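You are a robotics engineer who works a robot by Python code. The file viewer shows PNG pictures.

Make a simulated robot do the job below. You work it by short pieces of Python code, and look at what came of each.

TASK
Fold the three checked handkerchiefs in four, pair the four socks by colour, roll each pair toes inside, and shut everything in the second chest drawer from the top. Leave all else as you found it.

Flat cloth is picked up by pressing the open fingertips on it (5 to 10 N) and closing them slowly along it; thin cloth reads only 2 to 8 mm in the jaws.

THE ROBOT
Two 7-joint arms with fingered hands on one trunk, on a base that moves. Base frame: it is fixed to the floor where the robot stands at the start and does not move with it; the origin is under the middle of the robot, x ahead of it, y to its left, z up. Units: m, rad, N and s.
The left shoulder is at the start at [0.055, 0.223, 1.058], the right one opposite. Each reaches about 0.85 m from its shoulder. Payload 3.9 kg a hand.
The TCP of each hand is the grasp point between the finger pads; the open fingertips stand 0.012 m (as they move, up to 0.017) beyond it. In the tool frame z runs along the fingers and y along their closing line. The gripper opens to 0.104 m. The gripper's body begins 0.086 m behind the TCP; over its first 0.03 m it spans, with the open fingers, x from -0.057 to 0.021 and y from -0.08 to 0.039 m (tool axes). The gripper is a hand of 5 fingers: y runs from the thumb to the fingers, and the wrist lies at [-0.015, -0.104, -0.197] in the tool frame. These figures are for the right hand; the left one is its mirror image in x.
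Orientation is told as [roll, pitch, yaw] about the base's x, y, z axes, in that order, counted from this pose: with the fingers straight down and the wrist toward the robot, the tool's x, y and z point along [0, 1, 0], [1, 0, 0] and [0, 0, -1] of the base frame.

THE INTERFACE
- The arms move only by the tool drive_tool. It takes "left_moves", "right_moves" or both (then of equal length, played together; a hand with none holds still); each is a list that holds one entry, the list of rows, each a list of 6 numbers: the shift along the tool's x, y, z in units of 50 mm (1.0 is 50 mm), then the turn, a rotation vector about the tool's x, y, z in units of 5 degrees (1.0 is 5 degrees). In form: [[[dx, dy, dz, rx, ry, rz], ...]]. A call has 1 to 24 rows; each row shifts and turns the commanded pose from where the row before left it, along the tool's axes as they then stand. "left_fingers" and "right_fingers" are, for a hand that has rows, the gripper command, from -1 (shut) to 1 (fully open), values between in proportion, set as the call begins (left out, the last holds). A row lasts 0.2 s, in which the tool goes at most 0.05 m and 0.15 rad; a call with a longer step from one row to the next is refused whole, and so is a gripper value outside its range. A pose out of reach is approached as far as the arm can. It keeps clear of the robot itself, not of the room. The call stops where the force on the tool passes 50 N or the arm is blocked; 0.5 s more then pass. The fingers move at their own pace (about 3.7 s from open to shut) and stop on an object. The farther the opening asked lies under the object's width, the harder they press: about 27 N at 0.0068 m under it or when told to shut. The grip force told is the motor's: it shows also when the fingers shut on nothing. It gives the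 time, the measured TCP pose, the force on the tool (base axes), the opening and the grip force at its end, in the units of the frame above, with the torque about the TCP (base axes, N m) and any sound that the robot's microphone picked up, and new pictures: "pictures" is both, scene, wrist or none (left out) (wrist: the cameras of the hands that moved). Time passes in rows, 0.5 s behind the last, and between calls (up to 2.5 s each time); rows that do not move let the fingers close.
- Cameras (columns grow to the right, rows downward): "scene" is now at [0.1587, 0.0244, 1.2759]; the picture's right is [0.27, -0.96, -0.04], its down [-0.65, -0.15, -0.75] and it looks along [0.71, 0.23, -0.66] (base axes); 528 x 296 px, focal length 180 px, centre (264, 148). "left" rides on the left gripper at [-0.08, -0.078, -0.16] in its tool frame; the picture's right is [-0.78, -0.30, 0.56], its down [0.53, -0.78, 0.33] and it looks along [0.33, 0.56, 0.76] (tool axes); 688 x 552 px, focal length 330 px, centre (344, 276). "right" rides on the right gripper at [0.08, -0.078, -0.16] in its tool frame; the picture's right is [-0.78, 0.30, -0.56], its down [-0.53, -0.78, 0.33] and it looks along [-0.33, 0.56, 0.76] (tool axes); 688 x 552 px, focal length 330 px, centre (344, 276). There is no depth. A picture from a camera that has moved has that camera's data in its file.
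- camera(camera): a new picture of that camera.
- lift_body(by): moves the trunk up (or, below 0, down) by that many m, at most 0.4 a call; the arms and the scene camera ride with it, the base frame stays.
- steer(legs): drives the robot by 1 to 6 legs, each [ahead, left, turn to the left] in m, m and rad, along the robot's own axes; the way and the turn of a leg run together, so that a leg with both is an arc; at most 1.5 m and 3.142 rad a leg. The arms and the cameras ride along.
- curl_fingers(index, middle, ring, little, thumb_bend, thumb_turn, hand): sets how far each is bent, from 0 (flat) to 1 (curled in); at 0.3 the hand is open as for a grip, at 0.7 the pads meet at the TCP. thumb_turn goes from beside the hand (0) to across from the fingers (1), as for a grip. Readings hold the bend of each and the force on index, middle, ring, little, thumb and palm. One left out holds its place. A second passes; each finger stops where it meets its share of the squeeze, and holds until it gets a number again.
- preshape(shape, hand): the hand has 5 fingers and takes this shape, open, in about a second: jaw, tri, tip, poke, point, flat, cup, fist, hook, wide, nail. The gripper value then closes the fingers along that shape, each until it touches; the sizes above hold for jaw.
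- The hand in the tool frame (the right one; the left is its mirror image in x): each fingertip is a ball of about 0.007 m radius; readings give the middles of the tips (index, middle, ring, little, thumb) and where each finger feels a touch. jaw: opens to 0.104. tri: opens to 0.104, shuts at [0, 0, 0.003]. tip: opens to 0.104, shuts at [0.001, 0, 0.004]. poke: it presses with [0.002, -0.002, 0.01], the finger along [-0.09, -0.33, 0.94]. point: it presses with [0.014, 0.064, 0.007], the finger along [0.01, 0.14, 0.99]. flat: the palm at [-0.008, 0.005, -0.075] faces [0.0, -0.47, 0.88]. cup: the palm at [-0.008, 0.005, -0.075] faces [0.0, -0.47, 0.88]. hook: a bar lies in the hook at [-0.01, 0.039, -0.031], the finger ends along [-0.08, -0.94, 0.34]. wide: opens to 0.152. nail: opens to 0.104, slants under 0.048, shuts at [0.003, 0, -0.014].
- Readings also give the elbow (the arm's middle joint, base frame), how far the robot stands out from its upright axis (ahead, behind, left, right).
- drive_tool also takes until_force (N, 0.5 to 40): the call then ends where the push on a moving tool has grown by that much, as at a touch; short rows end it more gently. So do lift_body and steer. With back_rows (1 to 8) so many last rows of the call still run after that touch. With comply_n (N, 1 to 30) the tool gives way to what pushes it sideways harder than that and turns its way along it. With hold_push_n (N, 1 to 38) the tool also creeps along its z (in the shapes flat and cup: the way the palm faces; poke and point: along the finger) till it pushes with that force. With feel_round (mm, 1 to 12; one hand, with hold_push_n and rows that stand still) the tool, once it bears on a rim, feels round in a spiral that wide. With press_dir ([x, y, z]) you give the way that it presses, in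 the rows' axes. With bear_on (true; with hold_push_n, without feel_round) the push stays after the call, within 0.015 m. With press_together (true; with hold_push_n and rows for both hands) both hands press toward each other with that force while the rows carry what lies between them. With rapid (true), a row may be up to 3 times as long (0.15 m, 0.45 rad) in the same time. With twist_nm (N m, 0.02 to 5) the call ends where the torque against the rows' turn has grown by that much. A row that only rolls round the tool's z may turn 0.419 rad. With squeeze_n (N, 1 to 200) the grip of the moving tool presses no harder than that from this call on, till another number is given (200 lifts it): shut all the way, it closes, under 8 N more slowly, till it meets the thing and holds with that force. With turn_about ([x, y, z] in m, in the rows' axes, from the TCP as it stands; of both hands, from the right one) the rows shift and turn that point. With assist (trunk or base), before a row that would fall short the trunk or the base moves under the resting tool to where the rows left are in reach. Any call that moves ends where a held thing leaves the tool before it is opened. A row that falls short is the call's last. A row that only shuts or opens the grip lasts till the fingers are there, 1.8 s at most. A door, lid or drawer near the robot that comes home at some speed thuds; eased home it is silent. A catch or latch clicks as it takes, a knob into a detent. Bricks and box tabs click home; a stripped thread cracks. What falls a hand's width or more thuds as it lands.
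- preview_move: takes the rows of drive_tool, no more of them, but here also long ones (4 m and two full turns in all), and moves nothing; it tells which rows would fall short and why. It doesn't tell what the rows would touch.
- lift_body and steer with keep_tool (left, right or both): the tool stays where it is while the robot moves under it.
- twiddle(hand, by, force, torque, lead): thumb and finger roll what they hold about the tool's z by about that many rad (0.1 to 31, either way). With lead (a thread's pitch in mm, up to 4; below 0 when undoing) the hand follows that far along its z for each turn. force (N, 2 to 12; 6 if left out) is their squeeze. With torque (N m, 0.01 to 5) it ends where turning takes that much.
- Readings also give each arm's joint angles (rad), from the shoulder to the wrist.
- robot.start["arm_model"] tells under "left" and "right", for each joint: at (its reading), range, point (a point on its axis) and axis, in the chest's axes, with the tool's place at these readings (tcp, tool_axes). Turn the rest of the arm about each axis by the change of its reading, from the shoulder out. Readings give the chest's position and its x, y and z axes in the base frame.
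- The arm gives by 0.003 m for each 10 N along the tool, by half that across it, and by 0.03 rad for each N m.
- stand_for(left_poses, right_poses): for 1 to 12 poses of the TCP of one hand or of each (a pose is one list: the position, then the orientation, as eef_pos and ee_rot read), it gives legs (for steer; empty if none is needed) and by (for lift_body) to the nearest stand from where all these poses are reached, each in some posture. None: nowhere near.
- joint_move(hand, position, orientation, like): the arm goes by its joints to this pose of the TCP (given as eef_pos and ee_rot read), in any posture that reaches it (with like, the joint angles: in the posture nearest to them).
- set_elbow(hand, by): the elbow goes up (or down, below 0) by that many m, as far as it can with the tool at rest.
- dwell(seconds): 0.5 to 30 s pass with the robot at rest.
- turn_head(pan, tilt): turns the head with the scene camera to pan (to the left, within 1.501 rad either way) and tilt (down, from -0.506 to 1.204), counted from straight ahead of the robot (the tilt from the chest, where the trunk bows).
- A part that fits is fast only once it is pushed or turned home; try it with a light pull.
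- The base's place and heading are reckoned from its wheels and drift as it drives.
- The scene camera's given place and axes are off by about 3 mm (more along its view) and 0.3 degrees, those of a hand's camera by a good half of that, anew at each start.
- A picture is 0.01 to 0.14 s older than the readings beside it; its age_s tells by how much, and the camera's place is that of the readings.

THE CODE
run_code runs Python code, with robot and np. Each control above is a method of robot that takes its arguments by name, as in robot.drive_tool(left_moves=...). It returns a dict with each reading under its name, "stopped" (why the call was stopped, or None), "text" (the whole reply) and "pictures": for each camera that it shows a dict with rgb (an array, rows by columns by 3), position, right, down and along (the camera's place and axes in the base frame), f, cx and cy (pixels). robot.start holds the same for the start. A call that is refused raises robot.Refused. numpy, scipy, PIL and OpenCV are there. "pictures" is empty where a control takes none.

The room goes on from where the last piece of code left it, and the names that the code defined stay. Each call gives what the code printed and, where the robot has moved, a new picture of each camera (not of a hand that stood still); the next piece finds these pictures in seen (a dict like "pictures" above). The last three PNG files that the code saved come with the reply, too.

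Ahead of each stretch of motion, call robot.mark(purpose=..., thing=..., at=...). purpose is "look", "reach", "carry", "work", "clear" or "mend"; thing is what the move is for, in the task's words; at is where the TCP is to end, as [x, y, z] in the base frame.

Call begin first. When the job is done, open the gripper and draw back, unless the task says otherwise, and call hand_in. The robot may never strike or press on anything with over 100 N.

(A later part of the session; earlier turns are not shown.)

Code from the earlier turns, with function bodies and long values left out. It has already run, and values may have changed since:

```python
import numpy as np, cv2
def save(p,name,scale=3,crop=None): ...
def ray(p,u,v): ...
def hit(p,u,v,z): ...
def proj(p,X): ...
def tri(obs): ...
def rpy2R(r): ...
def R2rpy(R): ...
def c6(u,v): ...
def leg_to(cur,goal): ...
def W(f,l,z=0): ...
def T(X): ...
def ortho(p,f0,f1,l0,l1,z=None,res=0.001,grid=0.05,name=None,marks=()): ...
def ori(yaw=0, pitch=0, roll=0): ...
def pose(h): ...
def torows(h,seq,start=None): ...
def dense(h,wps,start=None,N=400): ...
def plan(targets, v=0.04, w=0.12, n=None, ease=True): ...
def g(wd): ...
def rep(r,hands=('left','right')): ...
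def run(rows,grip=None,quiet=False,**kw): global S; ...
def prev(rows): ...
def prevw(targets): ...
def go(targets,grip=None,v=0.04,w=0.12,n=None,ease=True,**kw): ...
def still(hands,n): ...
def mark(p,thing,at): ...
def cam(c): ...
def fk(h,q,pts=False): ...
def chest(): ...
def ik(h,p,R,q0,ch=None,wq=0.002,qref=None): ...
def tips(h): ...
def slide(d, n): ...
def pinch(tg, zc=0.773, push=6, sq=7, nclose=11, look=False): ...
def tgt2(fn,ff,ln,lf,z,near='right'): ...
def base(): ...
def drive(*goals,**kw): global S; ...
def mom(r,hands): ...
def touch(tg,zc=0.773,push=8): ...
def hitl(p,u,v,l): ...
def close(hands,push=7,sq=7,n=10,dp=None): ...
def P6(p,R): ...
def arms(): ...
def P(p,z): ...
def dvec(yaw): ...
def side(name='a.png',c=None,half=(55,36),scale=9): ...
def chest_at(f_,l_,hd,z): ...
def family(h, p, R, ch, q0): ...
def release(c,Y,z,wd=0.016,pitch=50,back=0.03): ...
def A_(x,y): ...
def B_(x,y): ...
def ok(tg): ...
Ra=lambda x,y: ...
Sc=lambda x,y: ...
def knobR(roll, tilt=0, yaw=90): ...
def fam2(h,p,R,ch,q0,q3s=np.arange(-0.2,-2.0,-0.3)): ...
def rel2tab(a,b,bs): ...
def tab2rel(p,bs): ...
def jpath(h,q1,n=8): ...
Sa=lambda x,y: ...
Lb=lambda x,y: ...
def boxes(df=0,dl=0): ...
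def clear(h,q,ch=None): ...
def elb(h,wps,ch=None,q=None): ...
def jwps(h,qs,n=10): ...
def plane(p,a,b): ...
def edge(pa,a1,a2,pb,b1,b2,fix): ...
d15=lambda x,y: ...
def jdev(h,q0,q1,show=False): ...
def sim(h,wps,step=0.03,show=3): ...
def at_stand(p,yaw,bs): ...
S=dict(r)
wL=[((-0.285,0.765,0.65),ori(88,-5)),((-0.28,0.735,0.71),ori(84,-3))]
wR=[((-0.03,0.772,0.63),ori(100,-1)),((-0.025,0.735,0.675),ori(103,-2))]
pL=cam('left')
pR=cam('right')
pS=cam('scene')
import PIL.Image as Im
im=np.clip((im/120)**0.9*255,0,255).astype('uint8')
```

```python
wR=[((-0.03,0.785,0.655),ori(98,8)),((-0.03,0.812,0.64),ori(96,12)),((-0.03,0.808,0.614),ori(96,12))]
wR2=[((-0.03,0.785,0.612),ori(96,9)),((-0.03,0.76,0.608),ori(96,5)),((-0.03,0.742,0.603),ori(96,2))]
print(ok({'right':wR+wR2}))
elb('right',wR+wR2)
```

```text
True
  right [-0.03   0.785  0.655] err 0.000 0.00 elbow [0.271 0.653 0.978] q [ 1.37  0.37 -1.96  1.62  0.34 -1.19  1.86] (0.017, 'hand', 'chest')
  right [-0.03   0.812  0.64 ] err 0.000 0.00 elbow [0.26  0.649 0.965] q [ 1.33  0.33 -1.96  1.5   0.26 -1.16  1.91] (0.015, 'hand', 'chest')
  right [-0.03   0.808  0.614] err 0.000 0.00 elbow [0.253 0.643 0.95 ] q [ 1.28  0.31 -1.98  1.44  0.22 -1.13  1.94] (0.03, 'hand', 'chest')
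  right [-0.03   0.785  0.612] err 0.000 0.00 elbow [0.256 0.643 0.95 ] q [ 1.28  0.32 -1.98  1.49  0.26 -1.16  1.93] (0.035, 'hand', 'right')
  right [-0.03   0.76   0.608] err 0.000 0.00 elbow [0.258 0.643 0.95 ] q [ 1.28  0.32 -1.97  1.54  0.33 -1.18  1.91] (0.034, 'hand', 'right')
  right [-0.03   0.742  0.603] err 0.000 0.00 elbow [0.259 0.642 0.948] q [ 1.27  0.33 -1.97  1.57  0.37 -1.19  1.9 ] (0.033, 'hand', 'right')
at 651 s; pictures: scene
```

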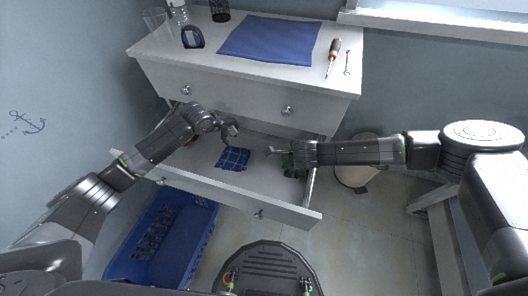

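```python
wR=[((-0.03,0.772,0.648),ori(98,8)),((-0.03,0.803,0.637),ori(96,12)),((-0.03,0.806,0.614),ori(96,12))]
mark('mend','green sock roll: roll it on over its cuffs',(-0.03,0.742,0.603))
r=go({'right':wR},grip={'right':0.012},n=15)
pR1=cam('right');pL1=cam('left')
r=go({'right':wR2},v=0.008)
pL=cam('left');pR=cam('right')
def br(p,box,name,g=110,s=4):
    im=p['rgb'][box[1]:box[3],box[0]:box[2]].astype(float)
    im=np.clip((im/g)**0.9*255,0,255).astype('uint8')
    Im.fromarray(im).resize((int((box[2]-box[0])*s),int((box[3]-box[1])*s)),Im.BICUBIC).save(name)
br(pR1,(200,200,500,520),'a.png',s=3);br(pR,(200,200,500,520),'b.png',s=3);br(pL,(540,30,688,260),'c.png',s=4)
```

```text
t 654.8 stopped: None
  right [-0.031   0.8055  0.6138] rpy [  0.4 -12.1  96.3] F [-0.1  0.2  0.3] w 0.0136 gf 0.0 ff [0.0, 0.0, 0.0, 0.0, 0.0, 0.1]
  > right joints allow a turn about the tool's z of: [1.92, -2.618]
t 657.1 stopped: None
  right [-0.0299  0.7428  0.6035] rpy [-0.4 -2.2 96. ] F [-0.4  0.4  0.6] w 0.0136 gf 0.1 ff [0.1, 0.0, 0.1, 0.1, 0.0, 0.0]
  > right joints allow a turn about the tool's z of: [2.094, -2.793]
at 657 s; pictures: scene, right, a.png, b.png, c.png
```

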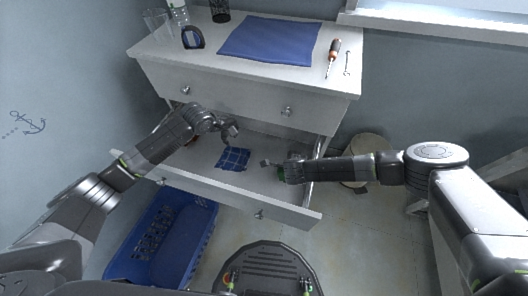

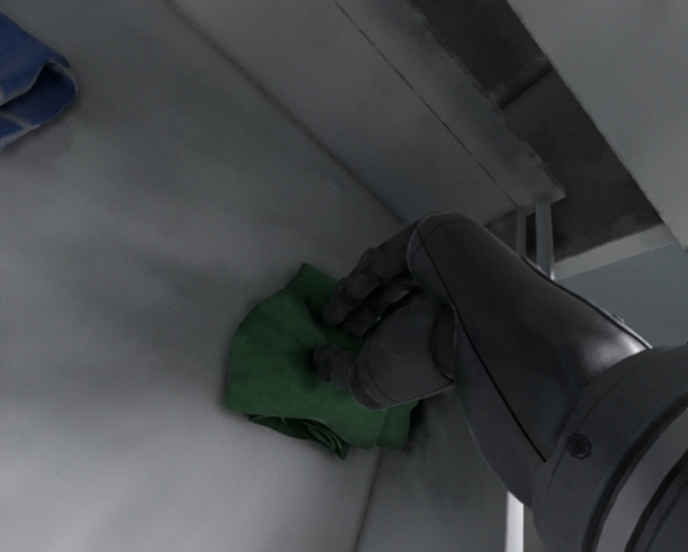

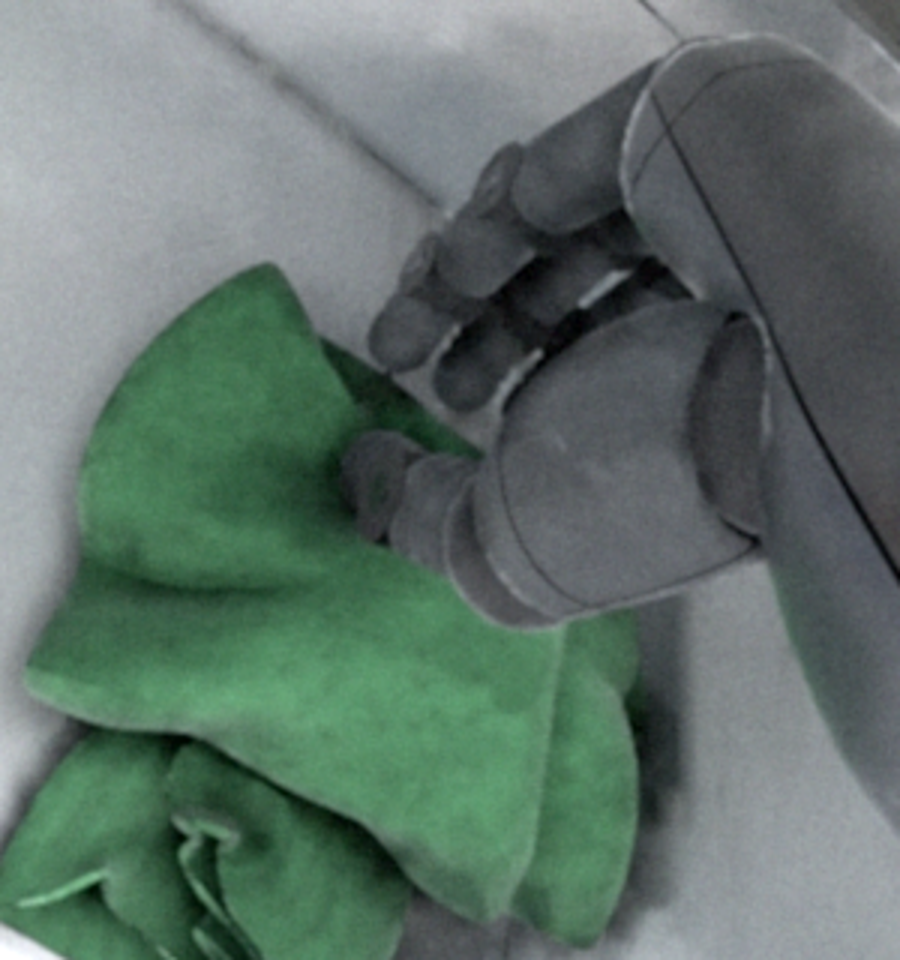

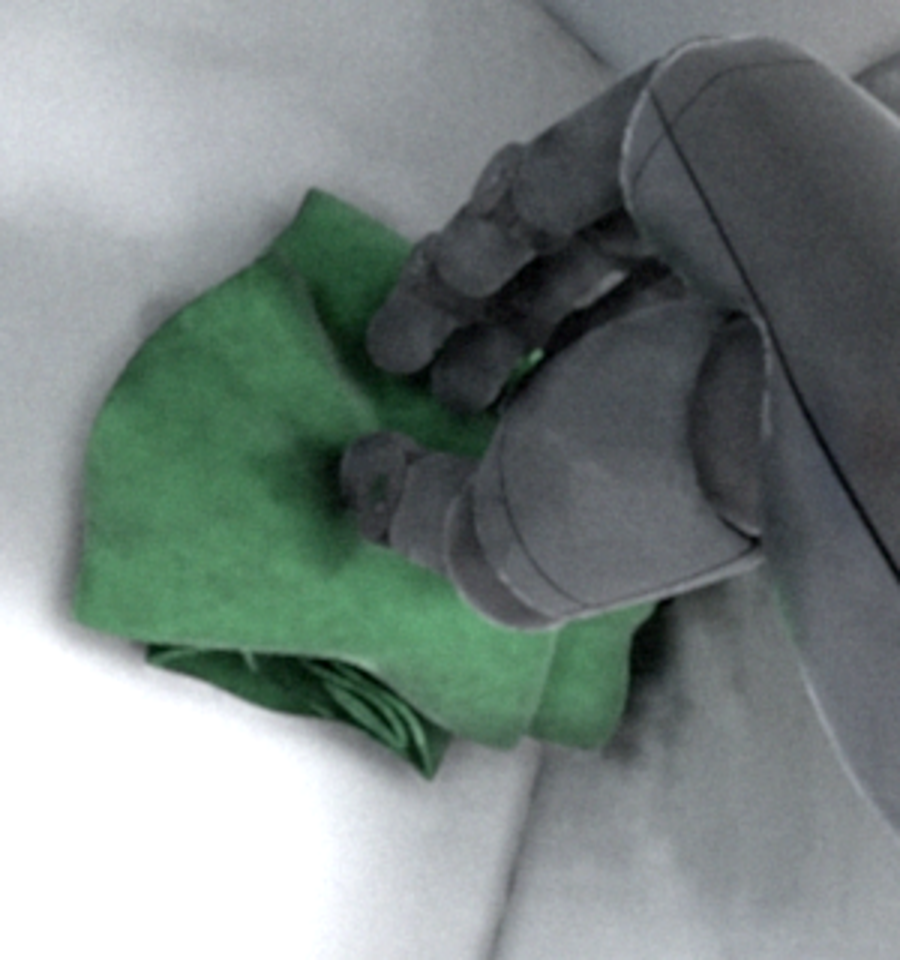

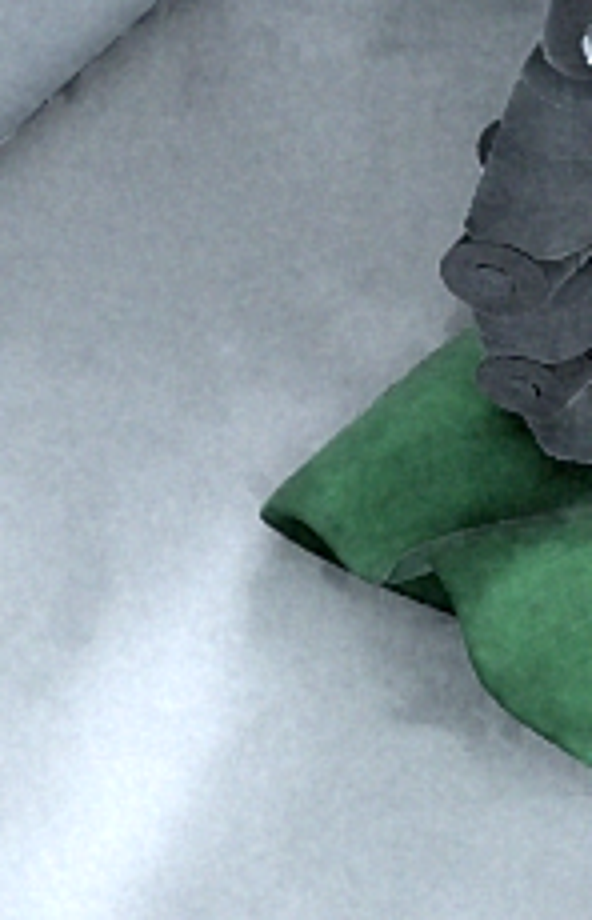

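```python
bs0=base();print(bs0,S['chest position'])
bsT=(0.43,0.33,0)
chT=chest_at(*bsT,S['chest position'][2])
print('exit paths')
def relp(a,b,z): 
    p=rel2tab(a,b,bs0); return (p[0],p[1],z)
pl_=relp(0.45,0.28,0.87);pr_=relp(0.45,-0.15,0.87);print(pl_,pr_)
wL=[((-0.28,0.73,0.725),ori(84,-3)),((-0.285,0.715,0.77),ori(75,-2)),((-0.31,0.675,0.835),ori(55,0)),(pl_,ori(bs0[2]-68,0))]
wR=[((-0.03,0.727,0.60),ori(96,0)),((-0.03,0.727,0.66),ori(100,0)),((0.0,0.725,0.79),ori(130,0)),(pr_,ori(bs0[2]+60,0))]
print(ok({'left':wL,'right':wR}))
qL=elb('left',wL);qR=elb('right',wR)
print('table')
elb('left',[((0.87,0.66,0.83),ori(-82,0)),((0.8625,0.689,0.772),ori(-90,-1)),((0.8625,0.75,0.905),ori(-90,0))],ch=chT,q=qL)
elb('right',[((0.88,0.17,0.83),ori(78,0)),((0.882,0.164,0.772),ori(90,-1)),((0.882,0.22,0.905),ori(90,0))],ch=chT,q=qR)
```

```text
[  0.0316   0.2507 103.5335] [0.2445, -0.0814, 1.0902]
exit paths
(np.float64(-0.3459174305135574), np.float64(0.6227014423775505), 0.87) (np.float64(0.07214291860113438), np.float64(0.7233272069614883), 0.87)
True
  left [-0.28   0.73   0.725] err 0.000 0.00 elbow [-0.431  0.365  0.893] q [ 0.8   0.71 -0.82  1.73  0.72 -1.17  0.41] (0.056, 'hand', 'chest')
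  left [-0.285  0.715  0.77 ] err 0.000 0.00 elbow [-0.452  0.355  0.915] q [ 0.84  0.8  -0.78  1.82  0.9  -1.19  0.25] (0.067, 'hand', 'chest')
  left [-0.31   0.675  0.835] err 0.000 0.00 elbow [-0.483  0.324  0.95 ] q [ 0.86  0.96 -0.64  1.88  1.32 -1.24 -0.2 ] (0.09, 'hand', 'top')
  left [-0.346  0.623  0.87 ] err 0.000 0.00 elbow [-0.5    0.292  0.974] q [ 0.83  1.09 -0.51  1.85  1.67 -1.38 -0.64] (0.137, 'hand', 'top')
  right [-0.03   0.727  0.6  ] err 0.000 0.00 elbow [0.26  0.64  0.945] q [ 1.26  0.33 -1.96  1.59  0.39 -1.2   1.89] (0.032, 'hand', 'right')
  right [-0.03   0.727  0.66 ] err 0.000 0.00 elbow [0.278 0.653 0.982] q [ 1.38  0.39 -1.93  1.76  0.47 -1.25  1.81] (0.055, 'hand', 'right')
  right [0.    0.725 0.79 ] err 0.000 0.00 elbow [0.365 0.647 1.085] q [ 1.72  0.68 -1.94  2.05  0.78 -0.93  1.22] (0.049, 'hand', 'chest')
  right [0.072 0.723 0.87 ] err 0.000 0.00 elbow [0.455 0.591 1.091] q [ 1.73  1.01 -1.68  2.02  1.59 -0.85 -0.06] (0.04, 'hand', 'top')
table
  left [0.87 0.66 0.83] err 0.000 0.00 elbow [0.583 0.843 0.971] q [ 0.74  1.12 -0.49  1.69  1.79 -1.47 -1.07] (0.416, 'elbow', 'top')
  left [0.862 0.689 0.772] err 0.000 0.00 elbow [0.579 0.839 0.958] q [ 0.67  1.09 -0.52  1.56  1.78 -1.5  -1.35] (0.412, 'elbow', 'top')
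  left [0.862 0.75  0.905] err 0.000 0.00 elbow [0.59  0.852 1.006] q [ 0.93  1.17 -0.45  1.45  1.9  -1.81 -1.31] (0.426, 'elbow', 'top')
  right [0.88 0.17 0.83] err 0.000 0.00 elbow [ 0.672 -0.159  1.065] q [ 1.6   1.   -1.63  1.9   1.82 -0.89 -0.6 ] (0.821, 'cam', 'front')
  right [0.882 0.164 0.772] err 0.000 0.00 elbow [ 0.686 -0.145  1.038] q [ 1.47  0.93 -1.63  1.75  1.9  -0.93 -0.95] (0.831, 'cam', 'front')
  right [0.882 0.22  0.905] err 0.000 0.00 elbow [ 0.713 -0.125  1.091] q [ 1.72  0.84 -1.55  1.83  1.98 -1.08 -0.68] (0.847, 'cam', 'front')
at 660 s; pictures: scene
```

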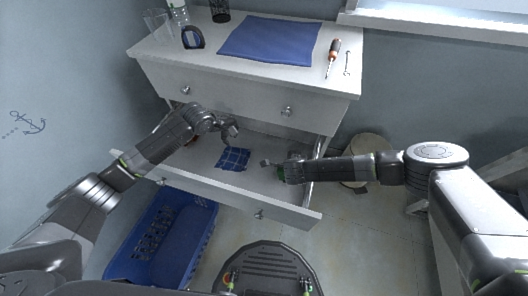

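```python
r=go({'right':[((-0.03,0.727,0.601),ori(96,0)),((-0.03,0.724,0.625),ori(97,0)),((-0.028,0.725,0.685),ori(104,0))]},v=0.016)
pR=cam('right');pL=cam('left')
br(pR,(150,220,480,540),'a.png',s=3);br(pL,(500,30,688,300),'b.png',s=4)
ortho(pR,-0.16,0.08,0.62,0.86,z=0.585,res=0.0003,grid=0.02,name='c.png')
```

```text
t 661.7 stopped: stopped in row 6 (right hand): the held thing left the tool; the commanded pose is now the measured one
  right [-0.0287  0.7234  0.653 ] rpy [  0.1   0.2 100.3] F [-0.5 -0.2  0.1] w 0.0126 gf 0.0 ff [0.0, 0.0, 0.0, 0.0, 0.1, 0.1]
  > right joints allow a turn about the tool's z of: [1.92, -1.222]
  > stopped in row 6 (right hand): the held thing left the tool; the commanded pose is now the measured one
at 662 s; pictures: scene, right, a.png, b.png, c.png
```

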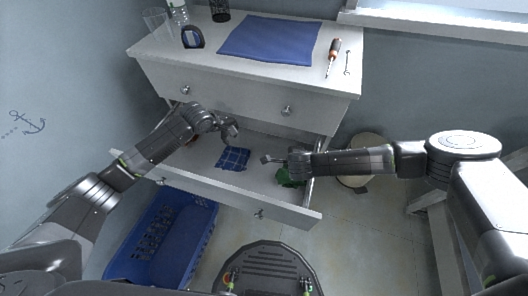

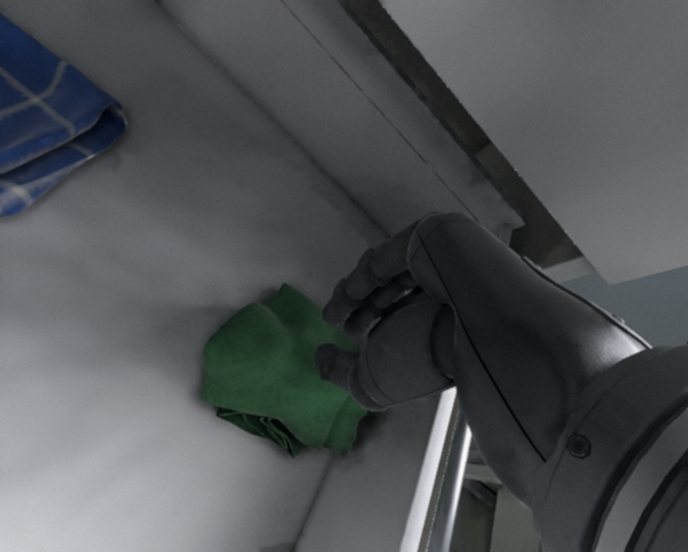

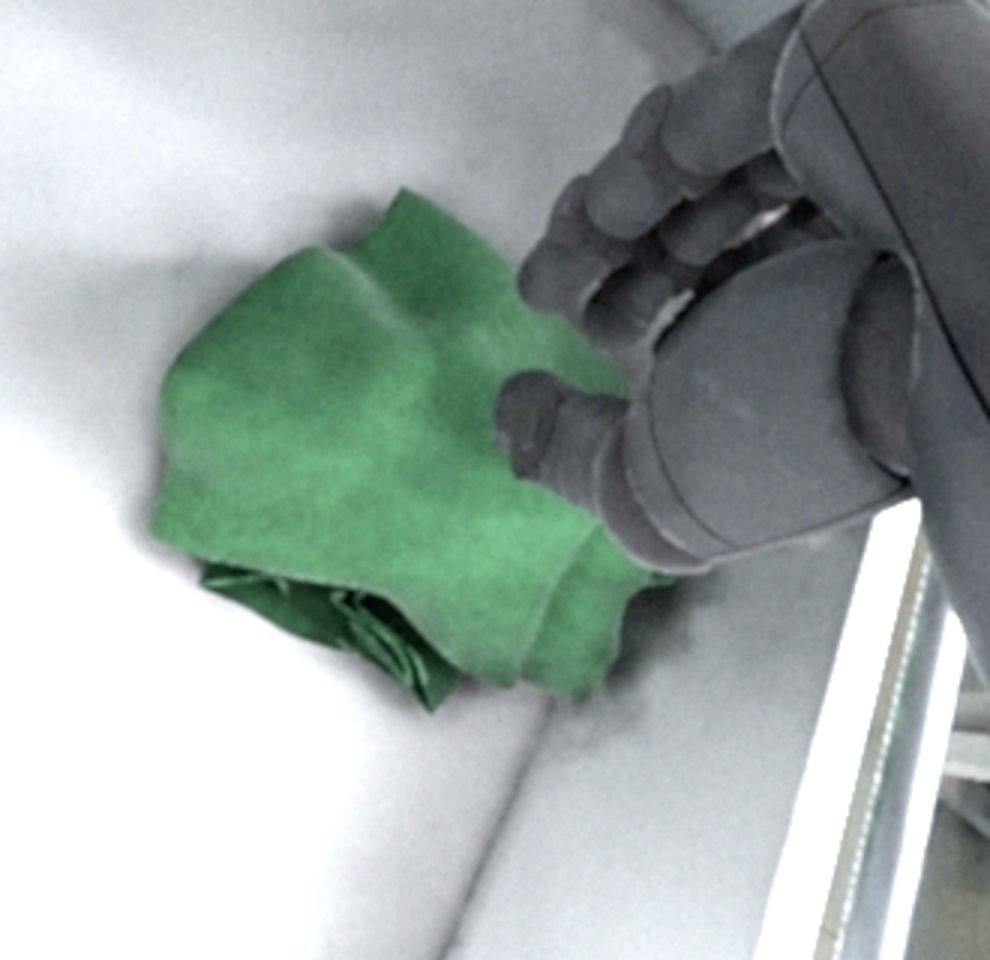

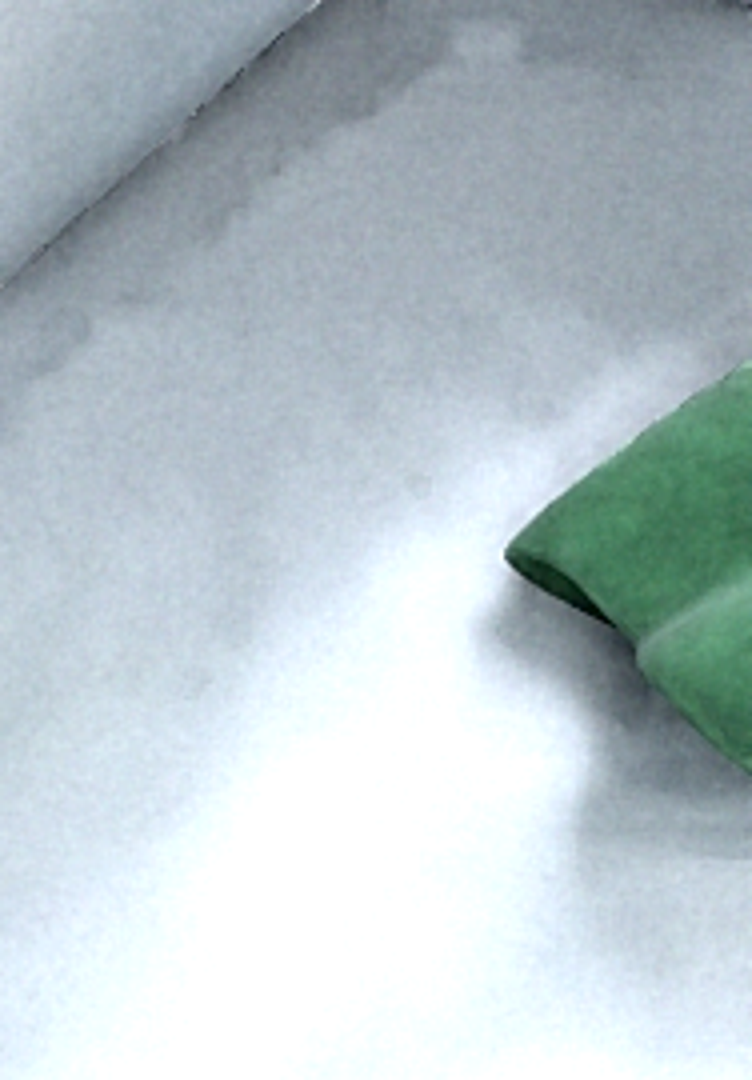

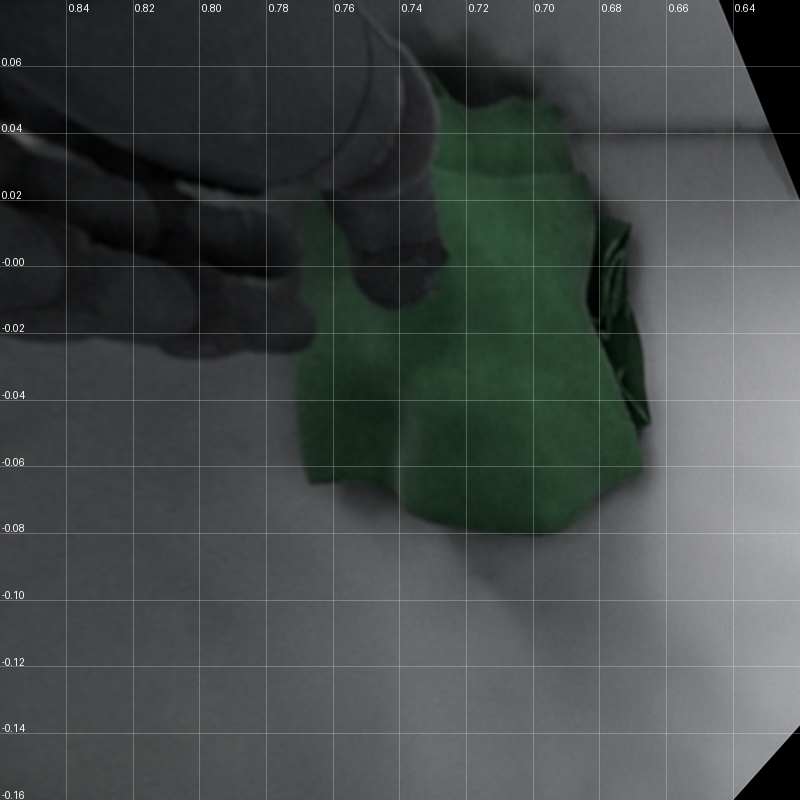

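```python
wL=[((-0.285,0.715,0.77),ori(75,-2)),((-0.31,0.675,0.835),ori(55,0)),(pl_,ori(bs0[2]-68,0))]
wR=[((-0.022,0.72,0.72),ori(110,0)),((0.01,0.715,0.80),ori(132,0)),((0.07,0.715,0.87),ori(bs0[2]+60,0))]
assert ok({'left':wL,'right':wR})
mark('clear','green sock roll and blue handkerchief',(0.07,0.715,0.87))
r=go({'left':wL,'right':wR},grip={'left':0.032,'right':0.032},v=0.04)
pS=cam('scene');pR=cam('right');pL=cam('left')
save(pS,'s.png',2.5);save(pR,'r.png',1.5)
print(S['stands out']);arms()
```

```text
t 665.0 stopped: None
  left [-0.3459  0.6229  0.8695] rpy [ 0.1 -0.2 35.7] F [-0.1  0.4  0.5] w 0.0292 gf 0.0 ff [0.0, 0.1, 0.1, 0.0, 0.0, 0.0]
  right [0.0703 0.7154 0.8705] rpy [ -0.1  -0.1 163.6] F [-0.3 -0.2 -0.1] w 0.0335 gf 0.0 ff [0.0, 0.0, 0.0, 0.0, 0.1, 0.0]
  > left joints allow a turn about the tool's z of: [2.618, -3.142]
  > right joints allow a turn about the tool's z of: [2.618, -3.142]
[0.52, 0.41, 0.59, 0.56]
  left elbow [-0.5038  0.2878  0.986 ] q [0.873, 1.124, -0.583, 1.852, 1.698, -1.335, -0.648]
  right elbow [0.4496 0.5904 1.138 ] q [2.0, 0.976, -2.005, 2.053, 1.66, -0.688, -0.033]
  chest [0.0306 0.2554 1.0902] pitch 0.124 travel [-0.206, 0.186] [0.52, 0.41, 0.59, 0.56]
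at 665 s; pictures: scene, right, left, s.png, r.png
```

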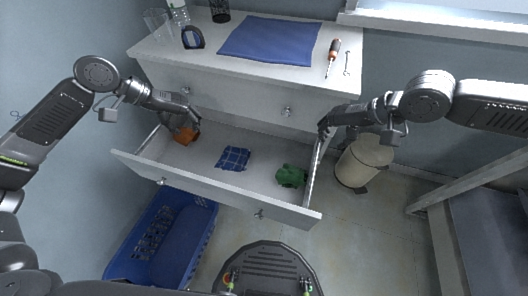

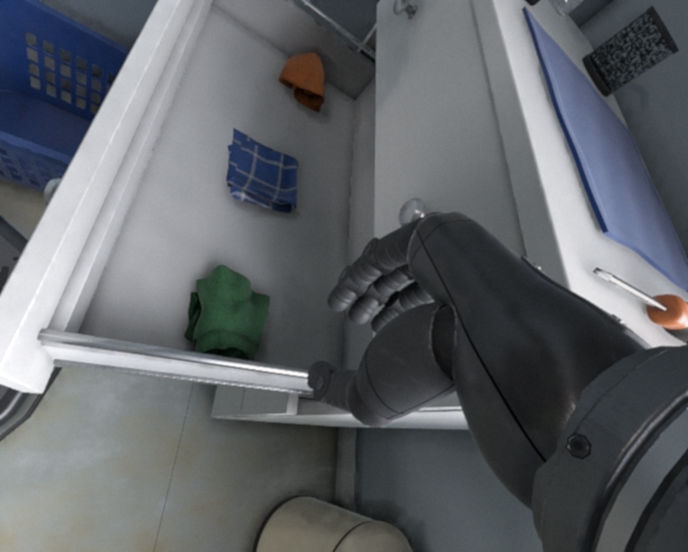

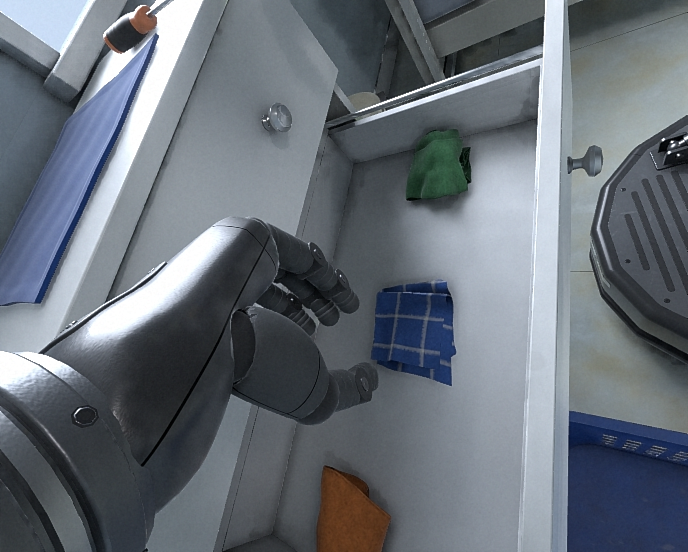

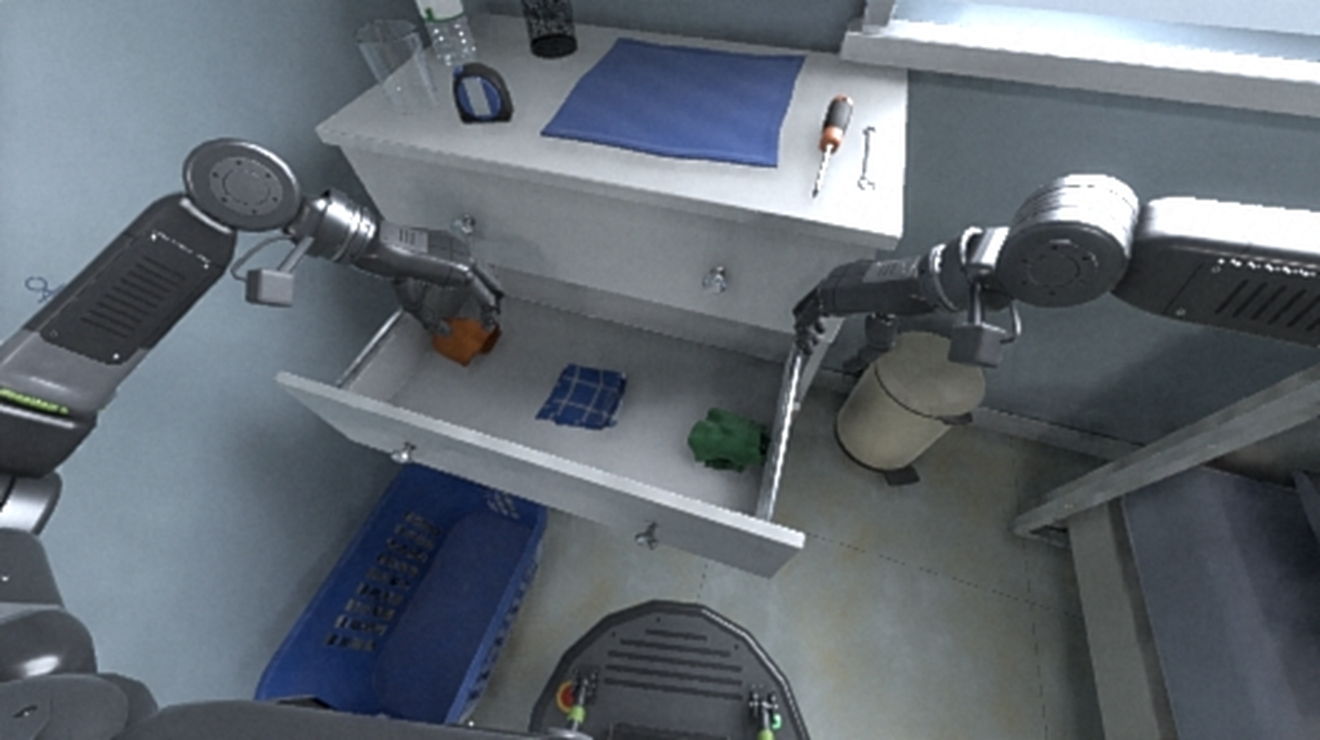

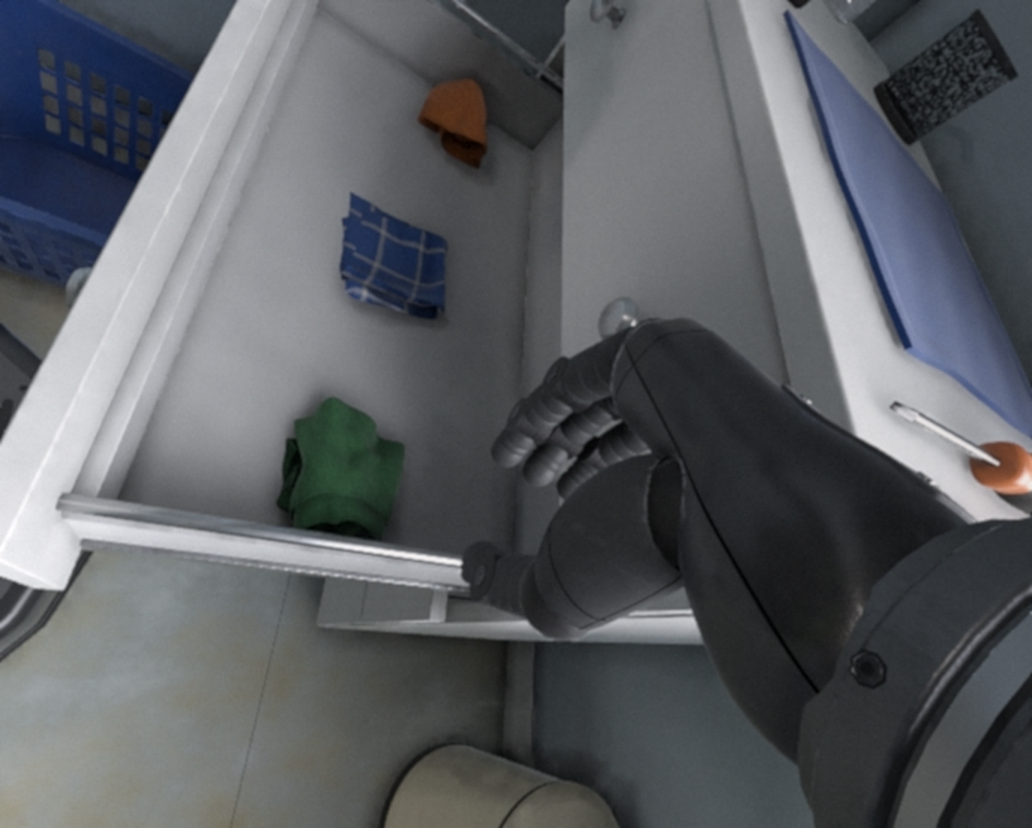

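```python
mark('reach','red and yellow handkerchiefs',(0.88,0.60,0.87))
r=drive((0.075,0.17,100),(0.15,0.135,50),(0.43,0.315,0))
print(base(),r.get('stopped'))
pS=cam('scene');pR=cam('right');pL=cam('left')
save(pS,'s.png',2.5)
ortho(pL,0.74,1.0,0.60,0.90,z=0.765,res=0.0004,grid=0.02,name='a.png')
ortho(pR,0.74,1.0,0.08,0.38,z=0.765,res=0.0004,grid=0.02,name='b.png')
```

```text
base [0.431  0.3071 0.8021] None [0.52, 0.41, 0.59, 0.56]
[0.431  0.3071 0.8021] None
at 671 s; pictures: scene, right, left, s.png, a.png, b.png
```

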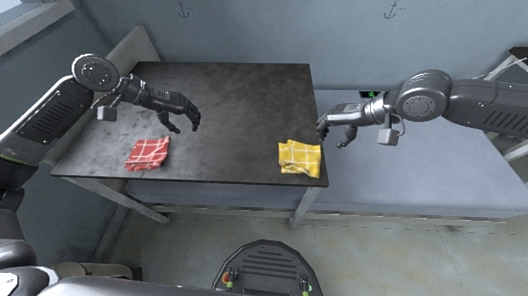

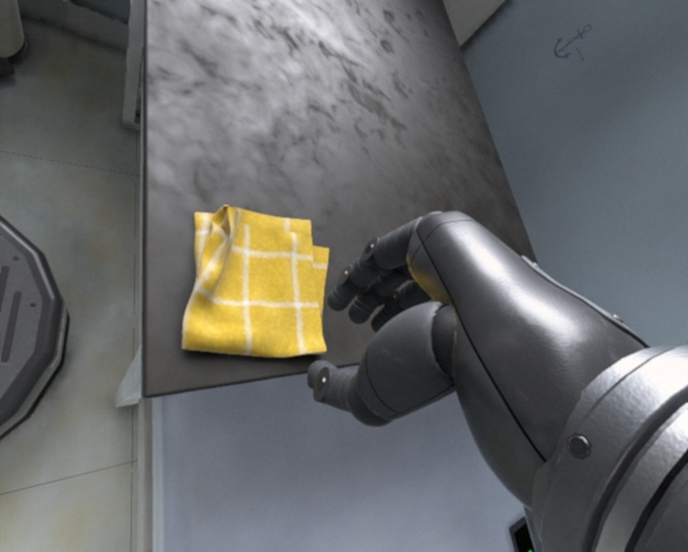

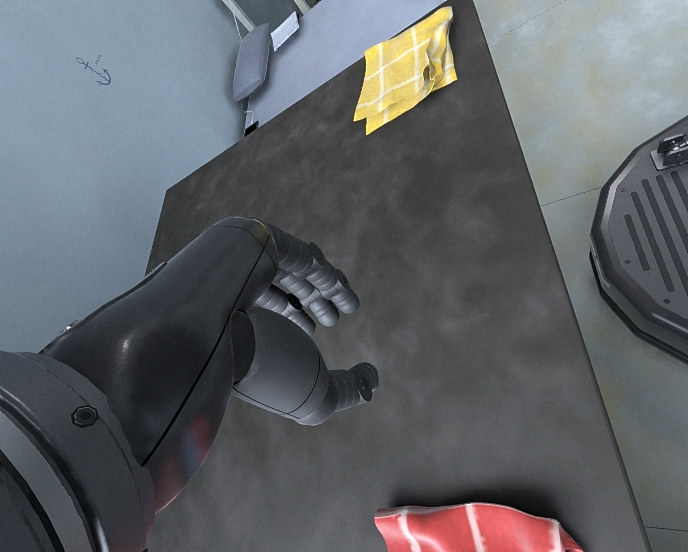

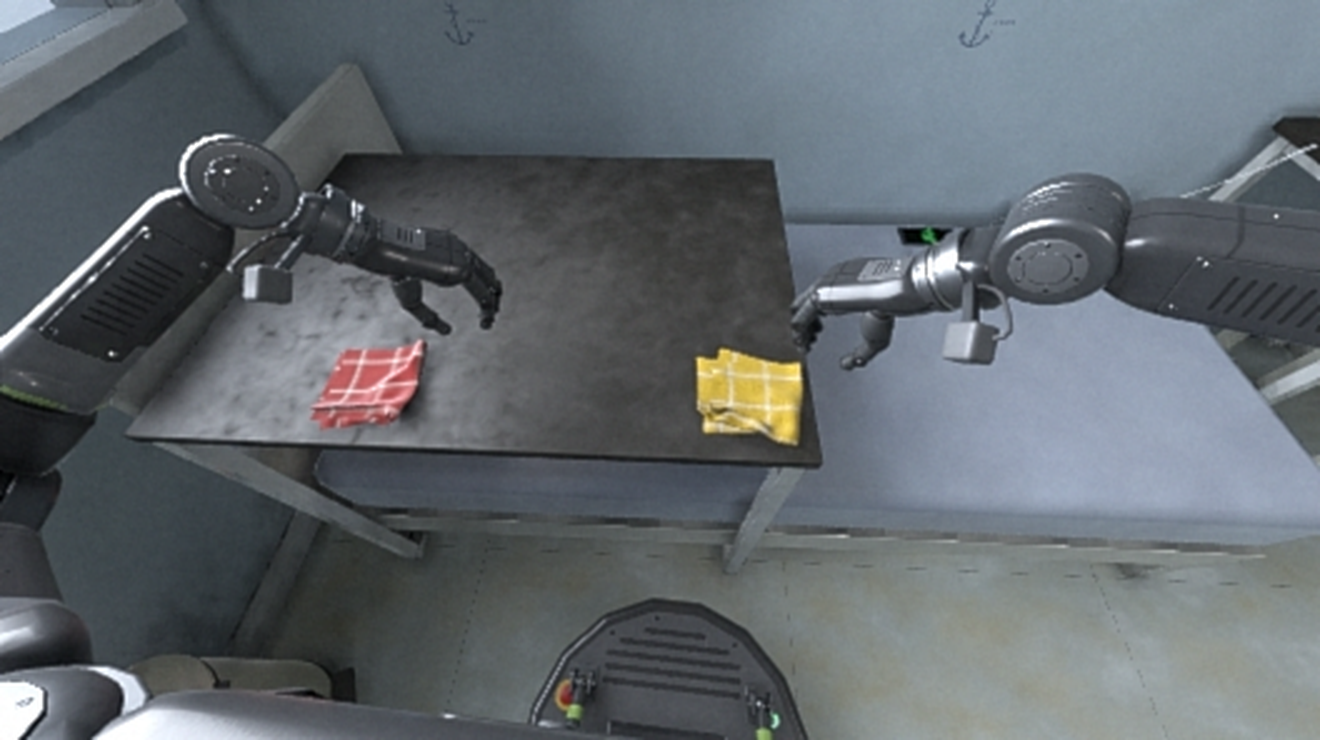

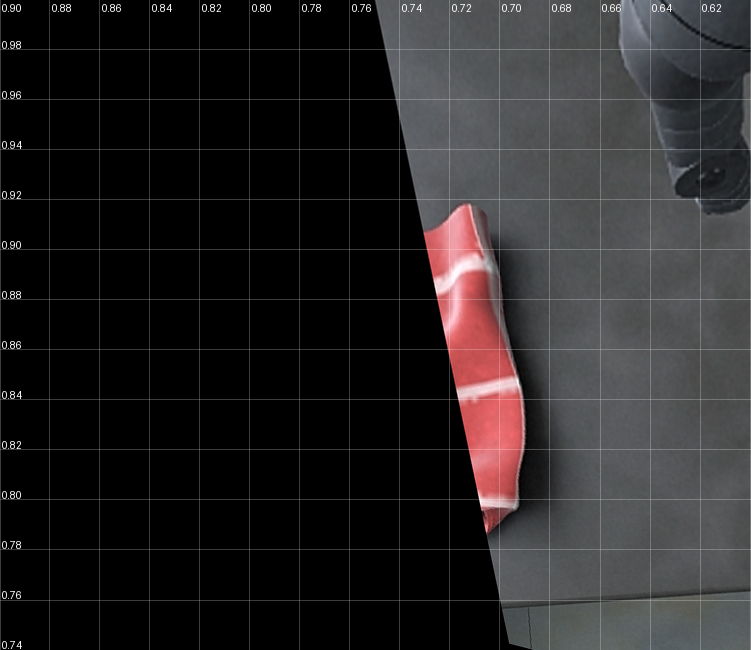

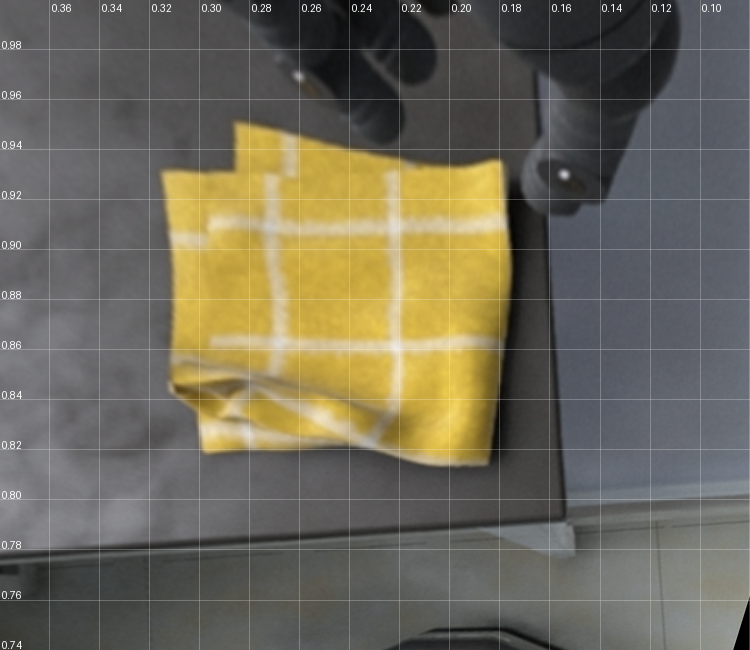

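```python
for nm,obs in {'y near':[(pR,182,349),(pL,452,8)],'y far':[(pR,326,351),(pL,365,52)],'r far':[(pL,375,516),(pS,169,137)]}.items():
    X,e=tri(obs);print(nm,T(X),e)
tg={'left':[((0.852,0.695,0.815),ori(-86,-1))],'right':[((0.875,0.185,0.815),ori(88,-1))]}
assert ok(tg)
mark('reach','red and yellow handkerchiefs',(0.852,0.695,0.773))
r=go(tg,v=0.03,w=0.1)
pR=cam('right');pL=cam('left');pS=cam('scene')
ortho(pL,0.74,0.98,0.62,0.88,z=0.772,res=0.0003,grid=0.02,name='a.png')
ortho(pR,0.76,1.0,0.10,0.36,z=0.772,res=0.0003,grid=0.02,name='b.png')
print(T(pL['position']),T(pR['position']));print(tips('left'));print(tips('right'))
```

```text
y near [0.8153 0.1855 0.7618] [array([ 1. , -0.1]), array([ 0.5, -0.2])]
y far [0.9329 0.1791 0.769 ] [array([ 0.2, -0. ]), array([ 0.1, -0. ])]
r far [0.9117 0.707  0.7793] [array([-2.1, -0.9]), array([-0.2,  0.4])]
t 673.2 stopped: None
  left [0.8513 0.6951 0.815 ] rpy [  0.   1. -86.] F [0.3 0.5 0.3] w 0.0292 gf 0.0 ff [0.0, 0.0, 0.1, 0.0, 0.1, 0.0]
  right [0.8743 0.1854 0.8152] rpy [ 0.   1.2 88.1] F [0.2 0.4 0. ] w 0.0335 gf 0.1 ff [0.0, 0.0, 0.0, 0.1, 0.0, 0.0]
  > left joints allow a turn about the tool's z of: [2.094, -3.665]
  > right joints allow a turn about the tool's z of: [0.349, -2.618]
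[0.7643 0.7648 0.9752] [0.7909 0.114  0.9758]
[[0.8461 0.6725 0.8102]
 [0.8641 0.673  0.8099]
 [0.8813 0.6739 0.8134]
 [0.8953 0.6719 0.8262]
 [0.8496 0.7192 0.8124]]
[[0.869  0.208  0.8109]
 [0.885  0.2072 0.8107]
 [0.9019 0.2072 0.8136]
 [0.9183 0.2101 0.8265]
 [0.8731 0.1615 0.8136]]
at 673 s; pictures: scene, right, left, a.png, b.png
```

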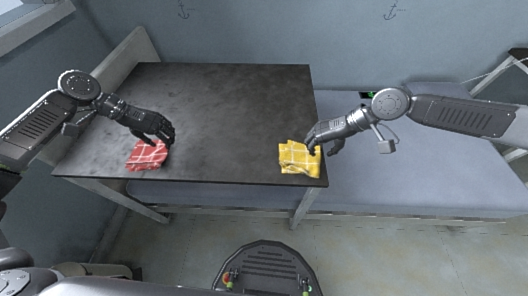

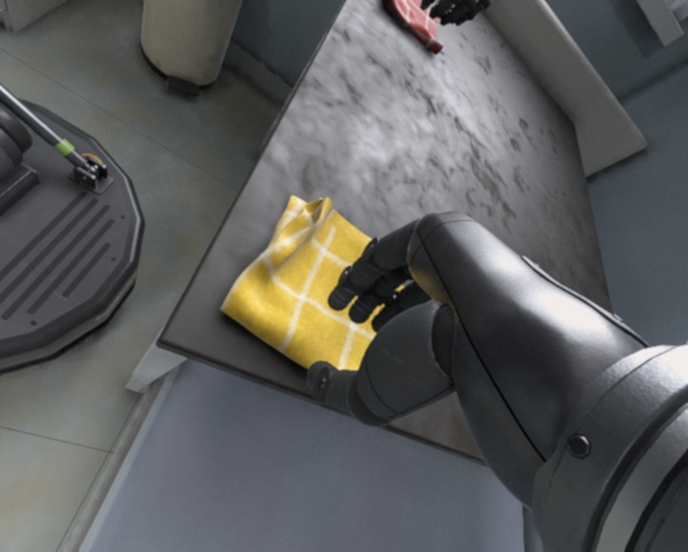

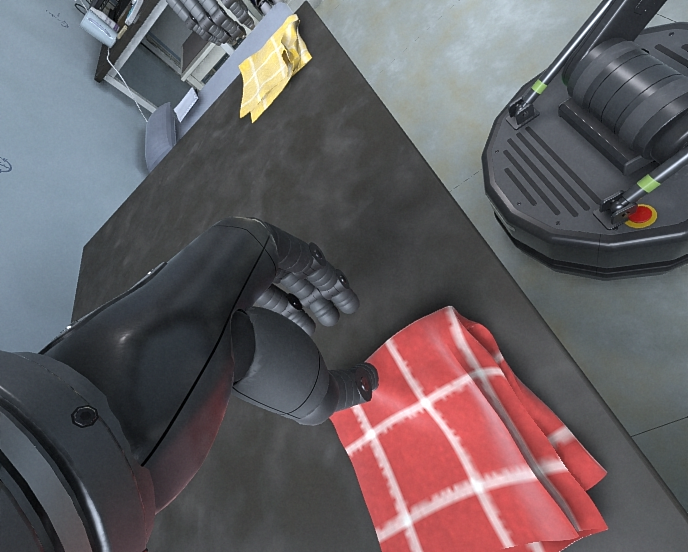

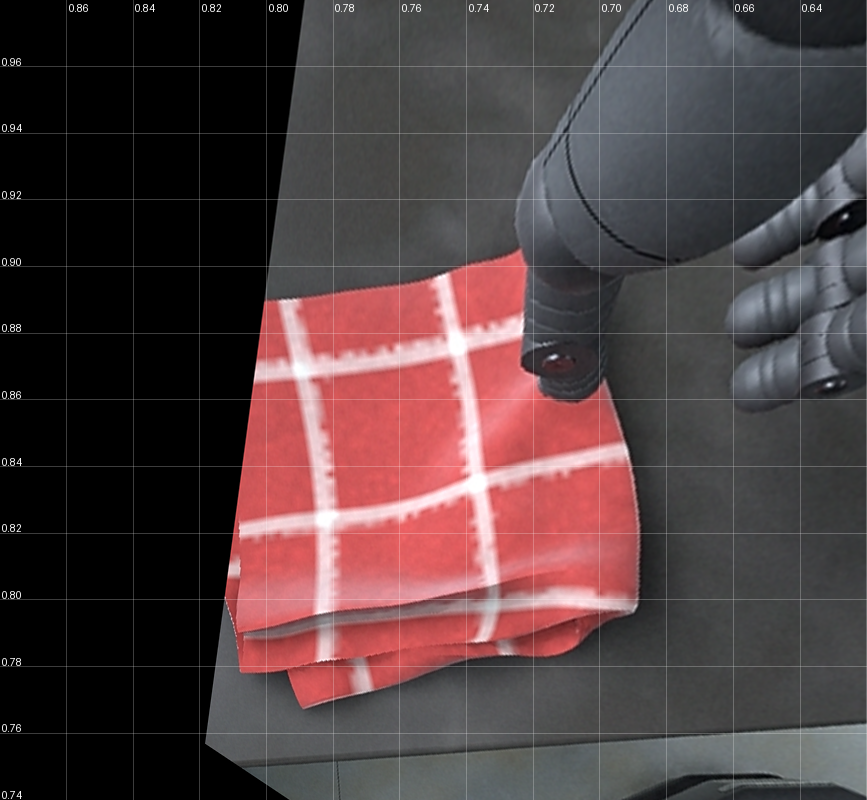

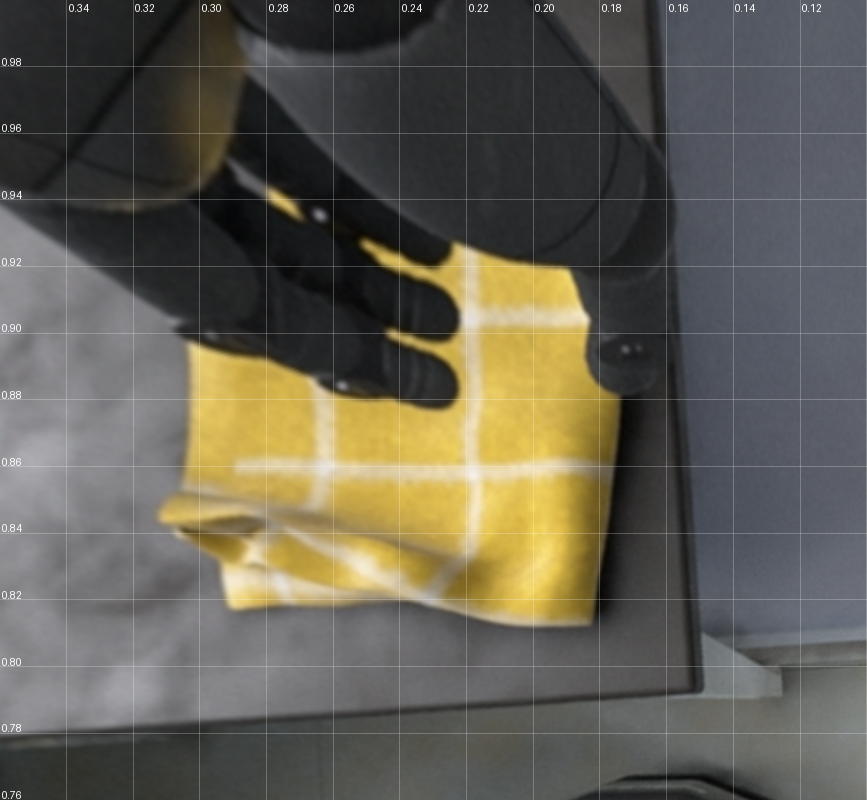

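```python
import dis
def brief(fn):
    out=[]
    for i in dis.get_instructions(fn):
        if i.opname.startswith(('LOAD','STORE','CALL','BINARY','UNPACK','BUILD')): out.append(f"{i.opname[:6]}:{i.argrepr}")
    print(' '.join(out))
    for c in fn.__code__.co_consts:
        if hasattr(c,'co_code'): 
            print('  sub',[i.argrepr for i in dis.get_instructions(c) if i.argrepr])
brief(touch);print();brief(close)
```

```text
LOAD_G:plan + NULL LOAD_F:tg LOAD_A:items + NULL|self CALL: LOAD_F:h LOAD_F:p LOAD_F:R BUILD_: UNPACK: STORE_:h UNPACK: STORE_:p, R LOAD_F:h, p LOAD_C:0 BINARY: LOAD_F:p LOAD_C:1 BINARY: LOAD_F:zc LOAD_C:0.001 BINARY:+ BUILD_: LOAD_F:R BUILD_: BUILD_: STORE_:R STORE_:p STORE_:h LOAD_C:2 LOAD_C:('n',) CALL_K: STORE_:rows LOAD_F:rows STORE_:h, rows LOAD_F:h BINARY: LOAD_C:0.0 BUILD_: LOAD_C:6 BINARY:* BUILD_: LOAD_C:2 BINARY:* BINARY:+= STORE_: LOAD_G:run + NULL LOAD_F:rows, push LOAD_C:('hold_push_n',) CALL_K: STORE_:r LOAD_G:mom + NULL LOAD_F:r, tg CALL: LOAD_F:r STORE_:R STORE_:p STORE_:h

LOAD_G:still + NULL LOAD_F:hands, n CALL: STORE_:rows LOAD_F:dp BUILD_: LOAD_A:items + NULL|self CALL: UNPACK: STORE_:h, a LOAD_C:0.0 LOAD_C:0.0 LOAD_C:0.0 LOAD_F:a LOAD_C:5 BINARY:/ LOAD_C:0.0 LOAD_C:0.0 BUILD_: LOAD_F:rows, h BINARY: LOAD_C:0 STORE_: LOAD_G:run + NULL LOAD_F:rows, hands LOAD_F:h BUILD_: STORE_:h, h LOAD_C:0 STORE_:h LOAD_F:push, sq LOAD_C:('grip', 'hold_push_n', 'squeeze_n') CALL_K: STORE_:r LOAD_F:hands STORE_:h LOAD_G:print + NULL LOAD_F:h LOAD_G:np LOAD_A:array + NULL|self LOAD_G:S LOAD_F:h LOAD_C:'_fingertips' BINARY:+ BINARY: CALL: BUILD_: LOAD_C:(0, 1, 4) BINARY: LOAD_A:tolist + NULL|self CALL: CALL: LOAD_F:r STORE_:h
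at 673 s; pictures: none, as the robot has not moved
```

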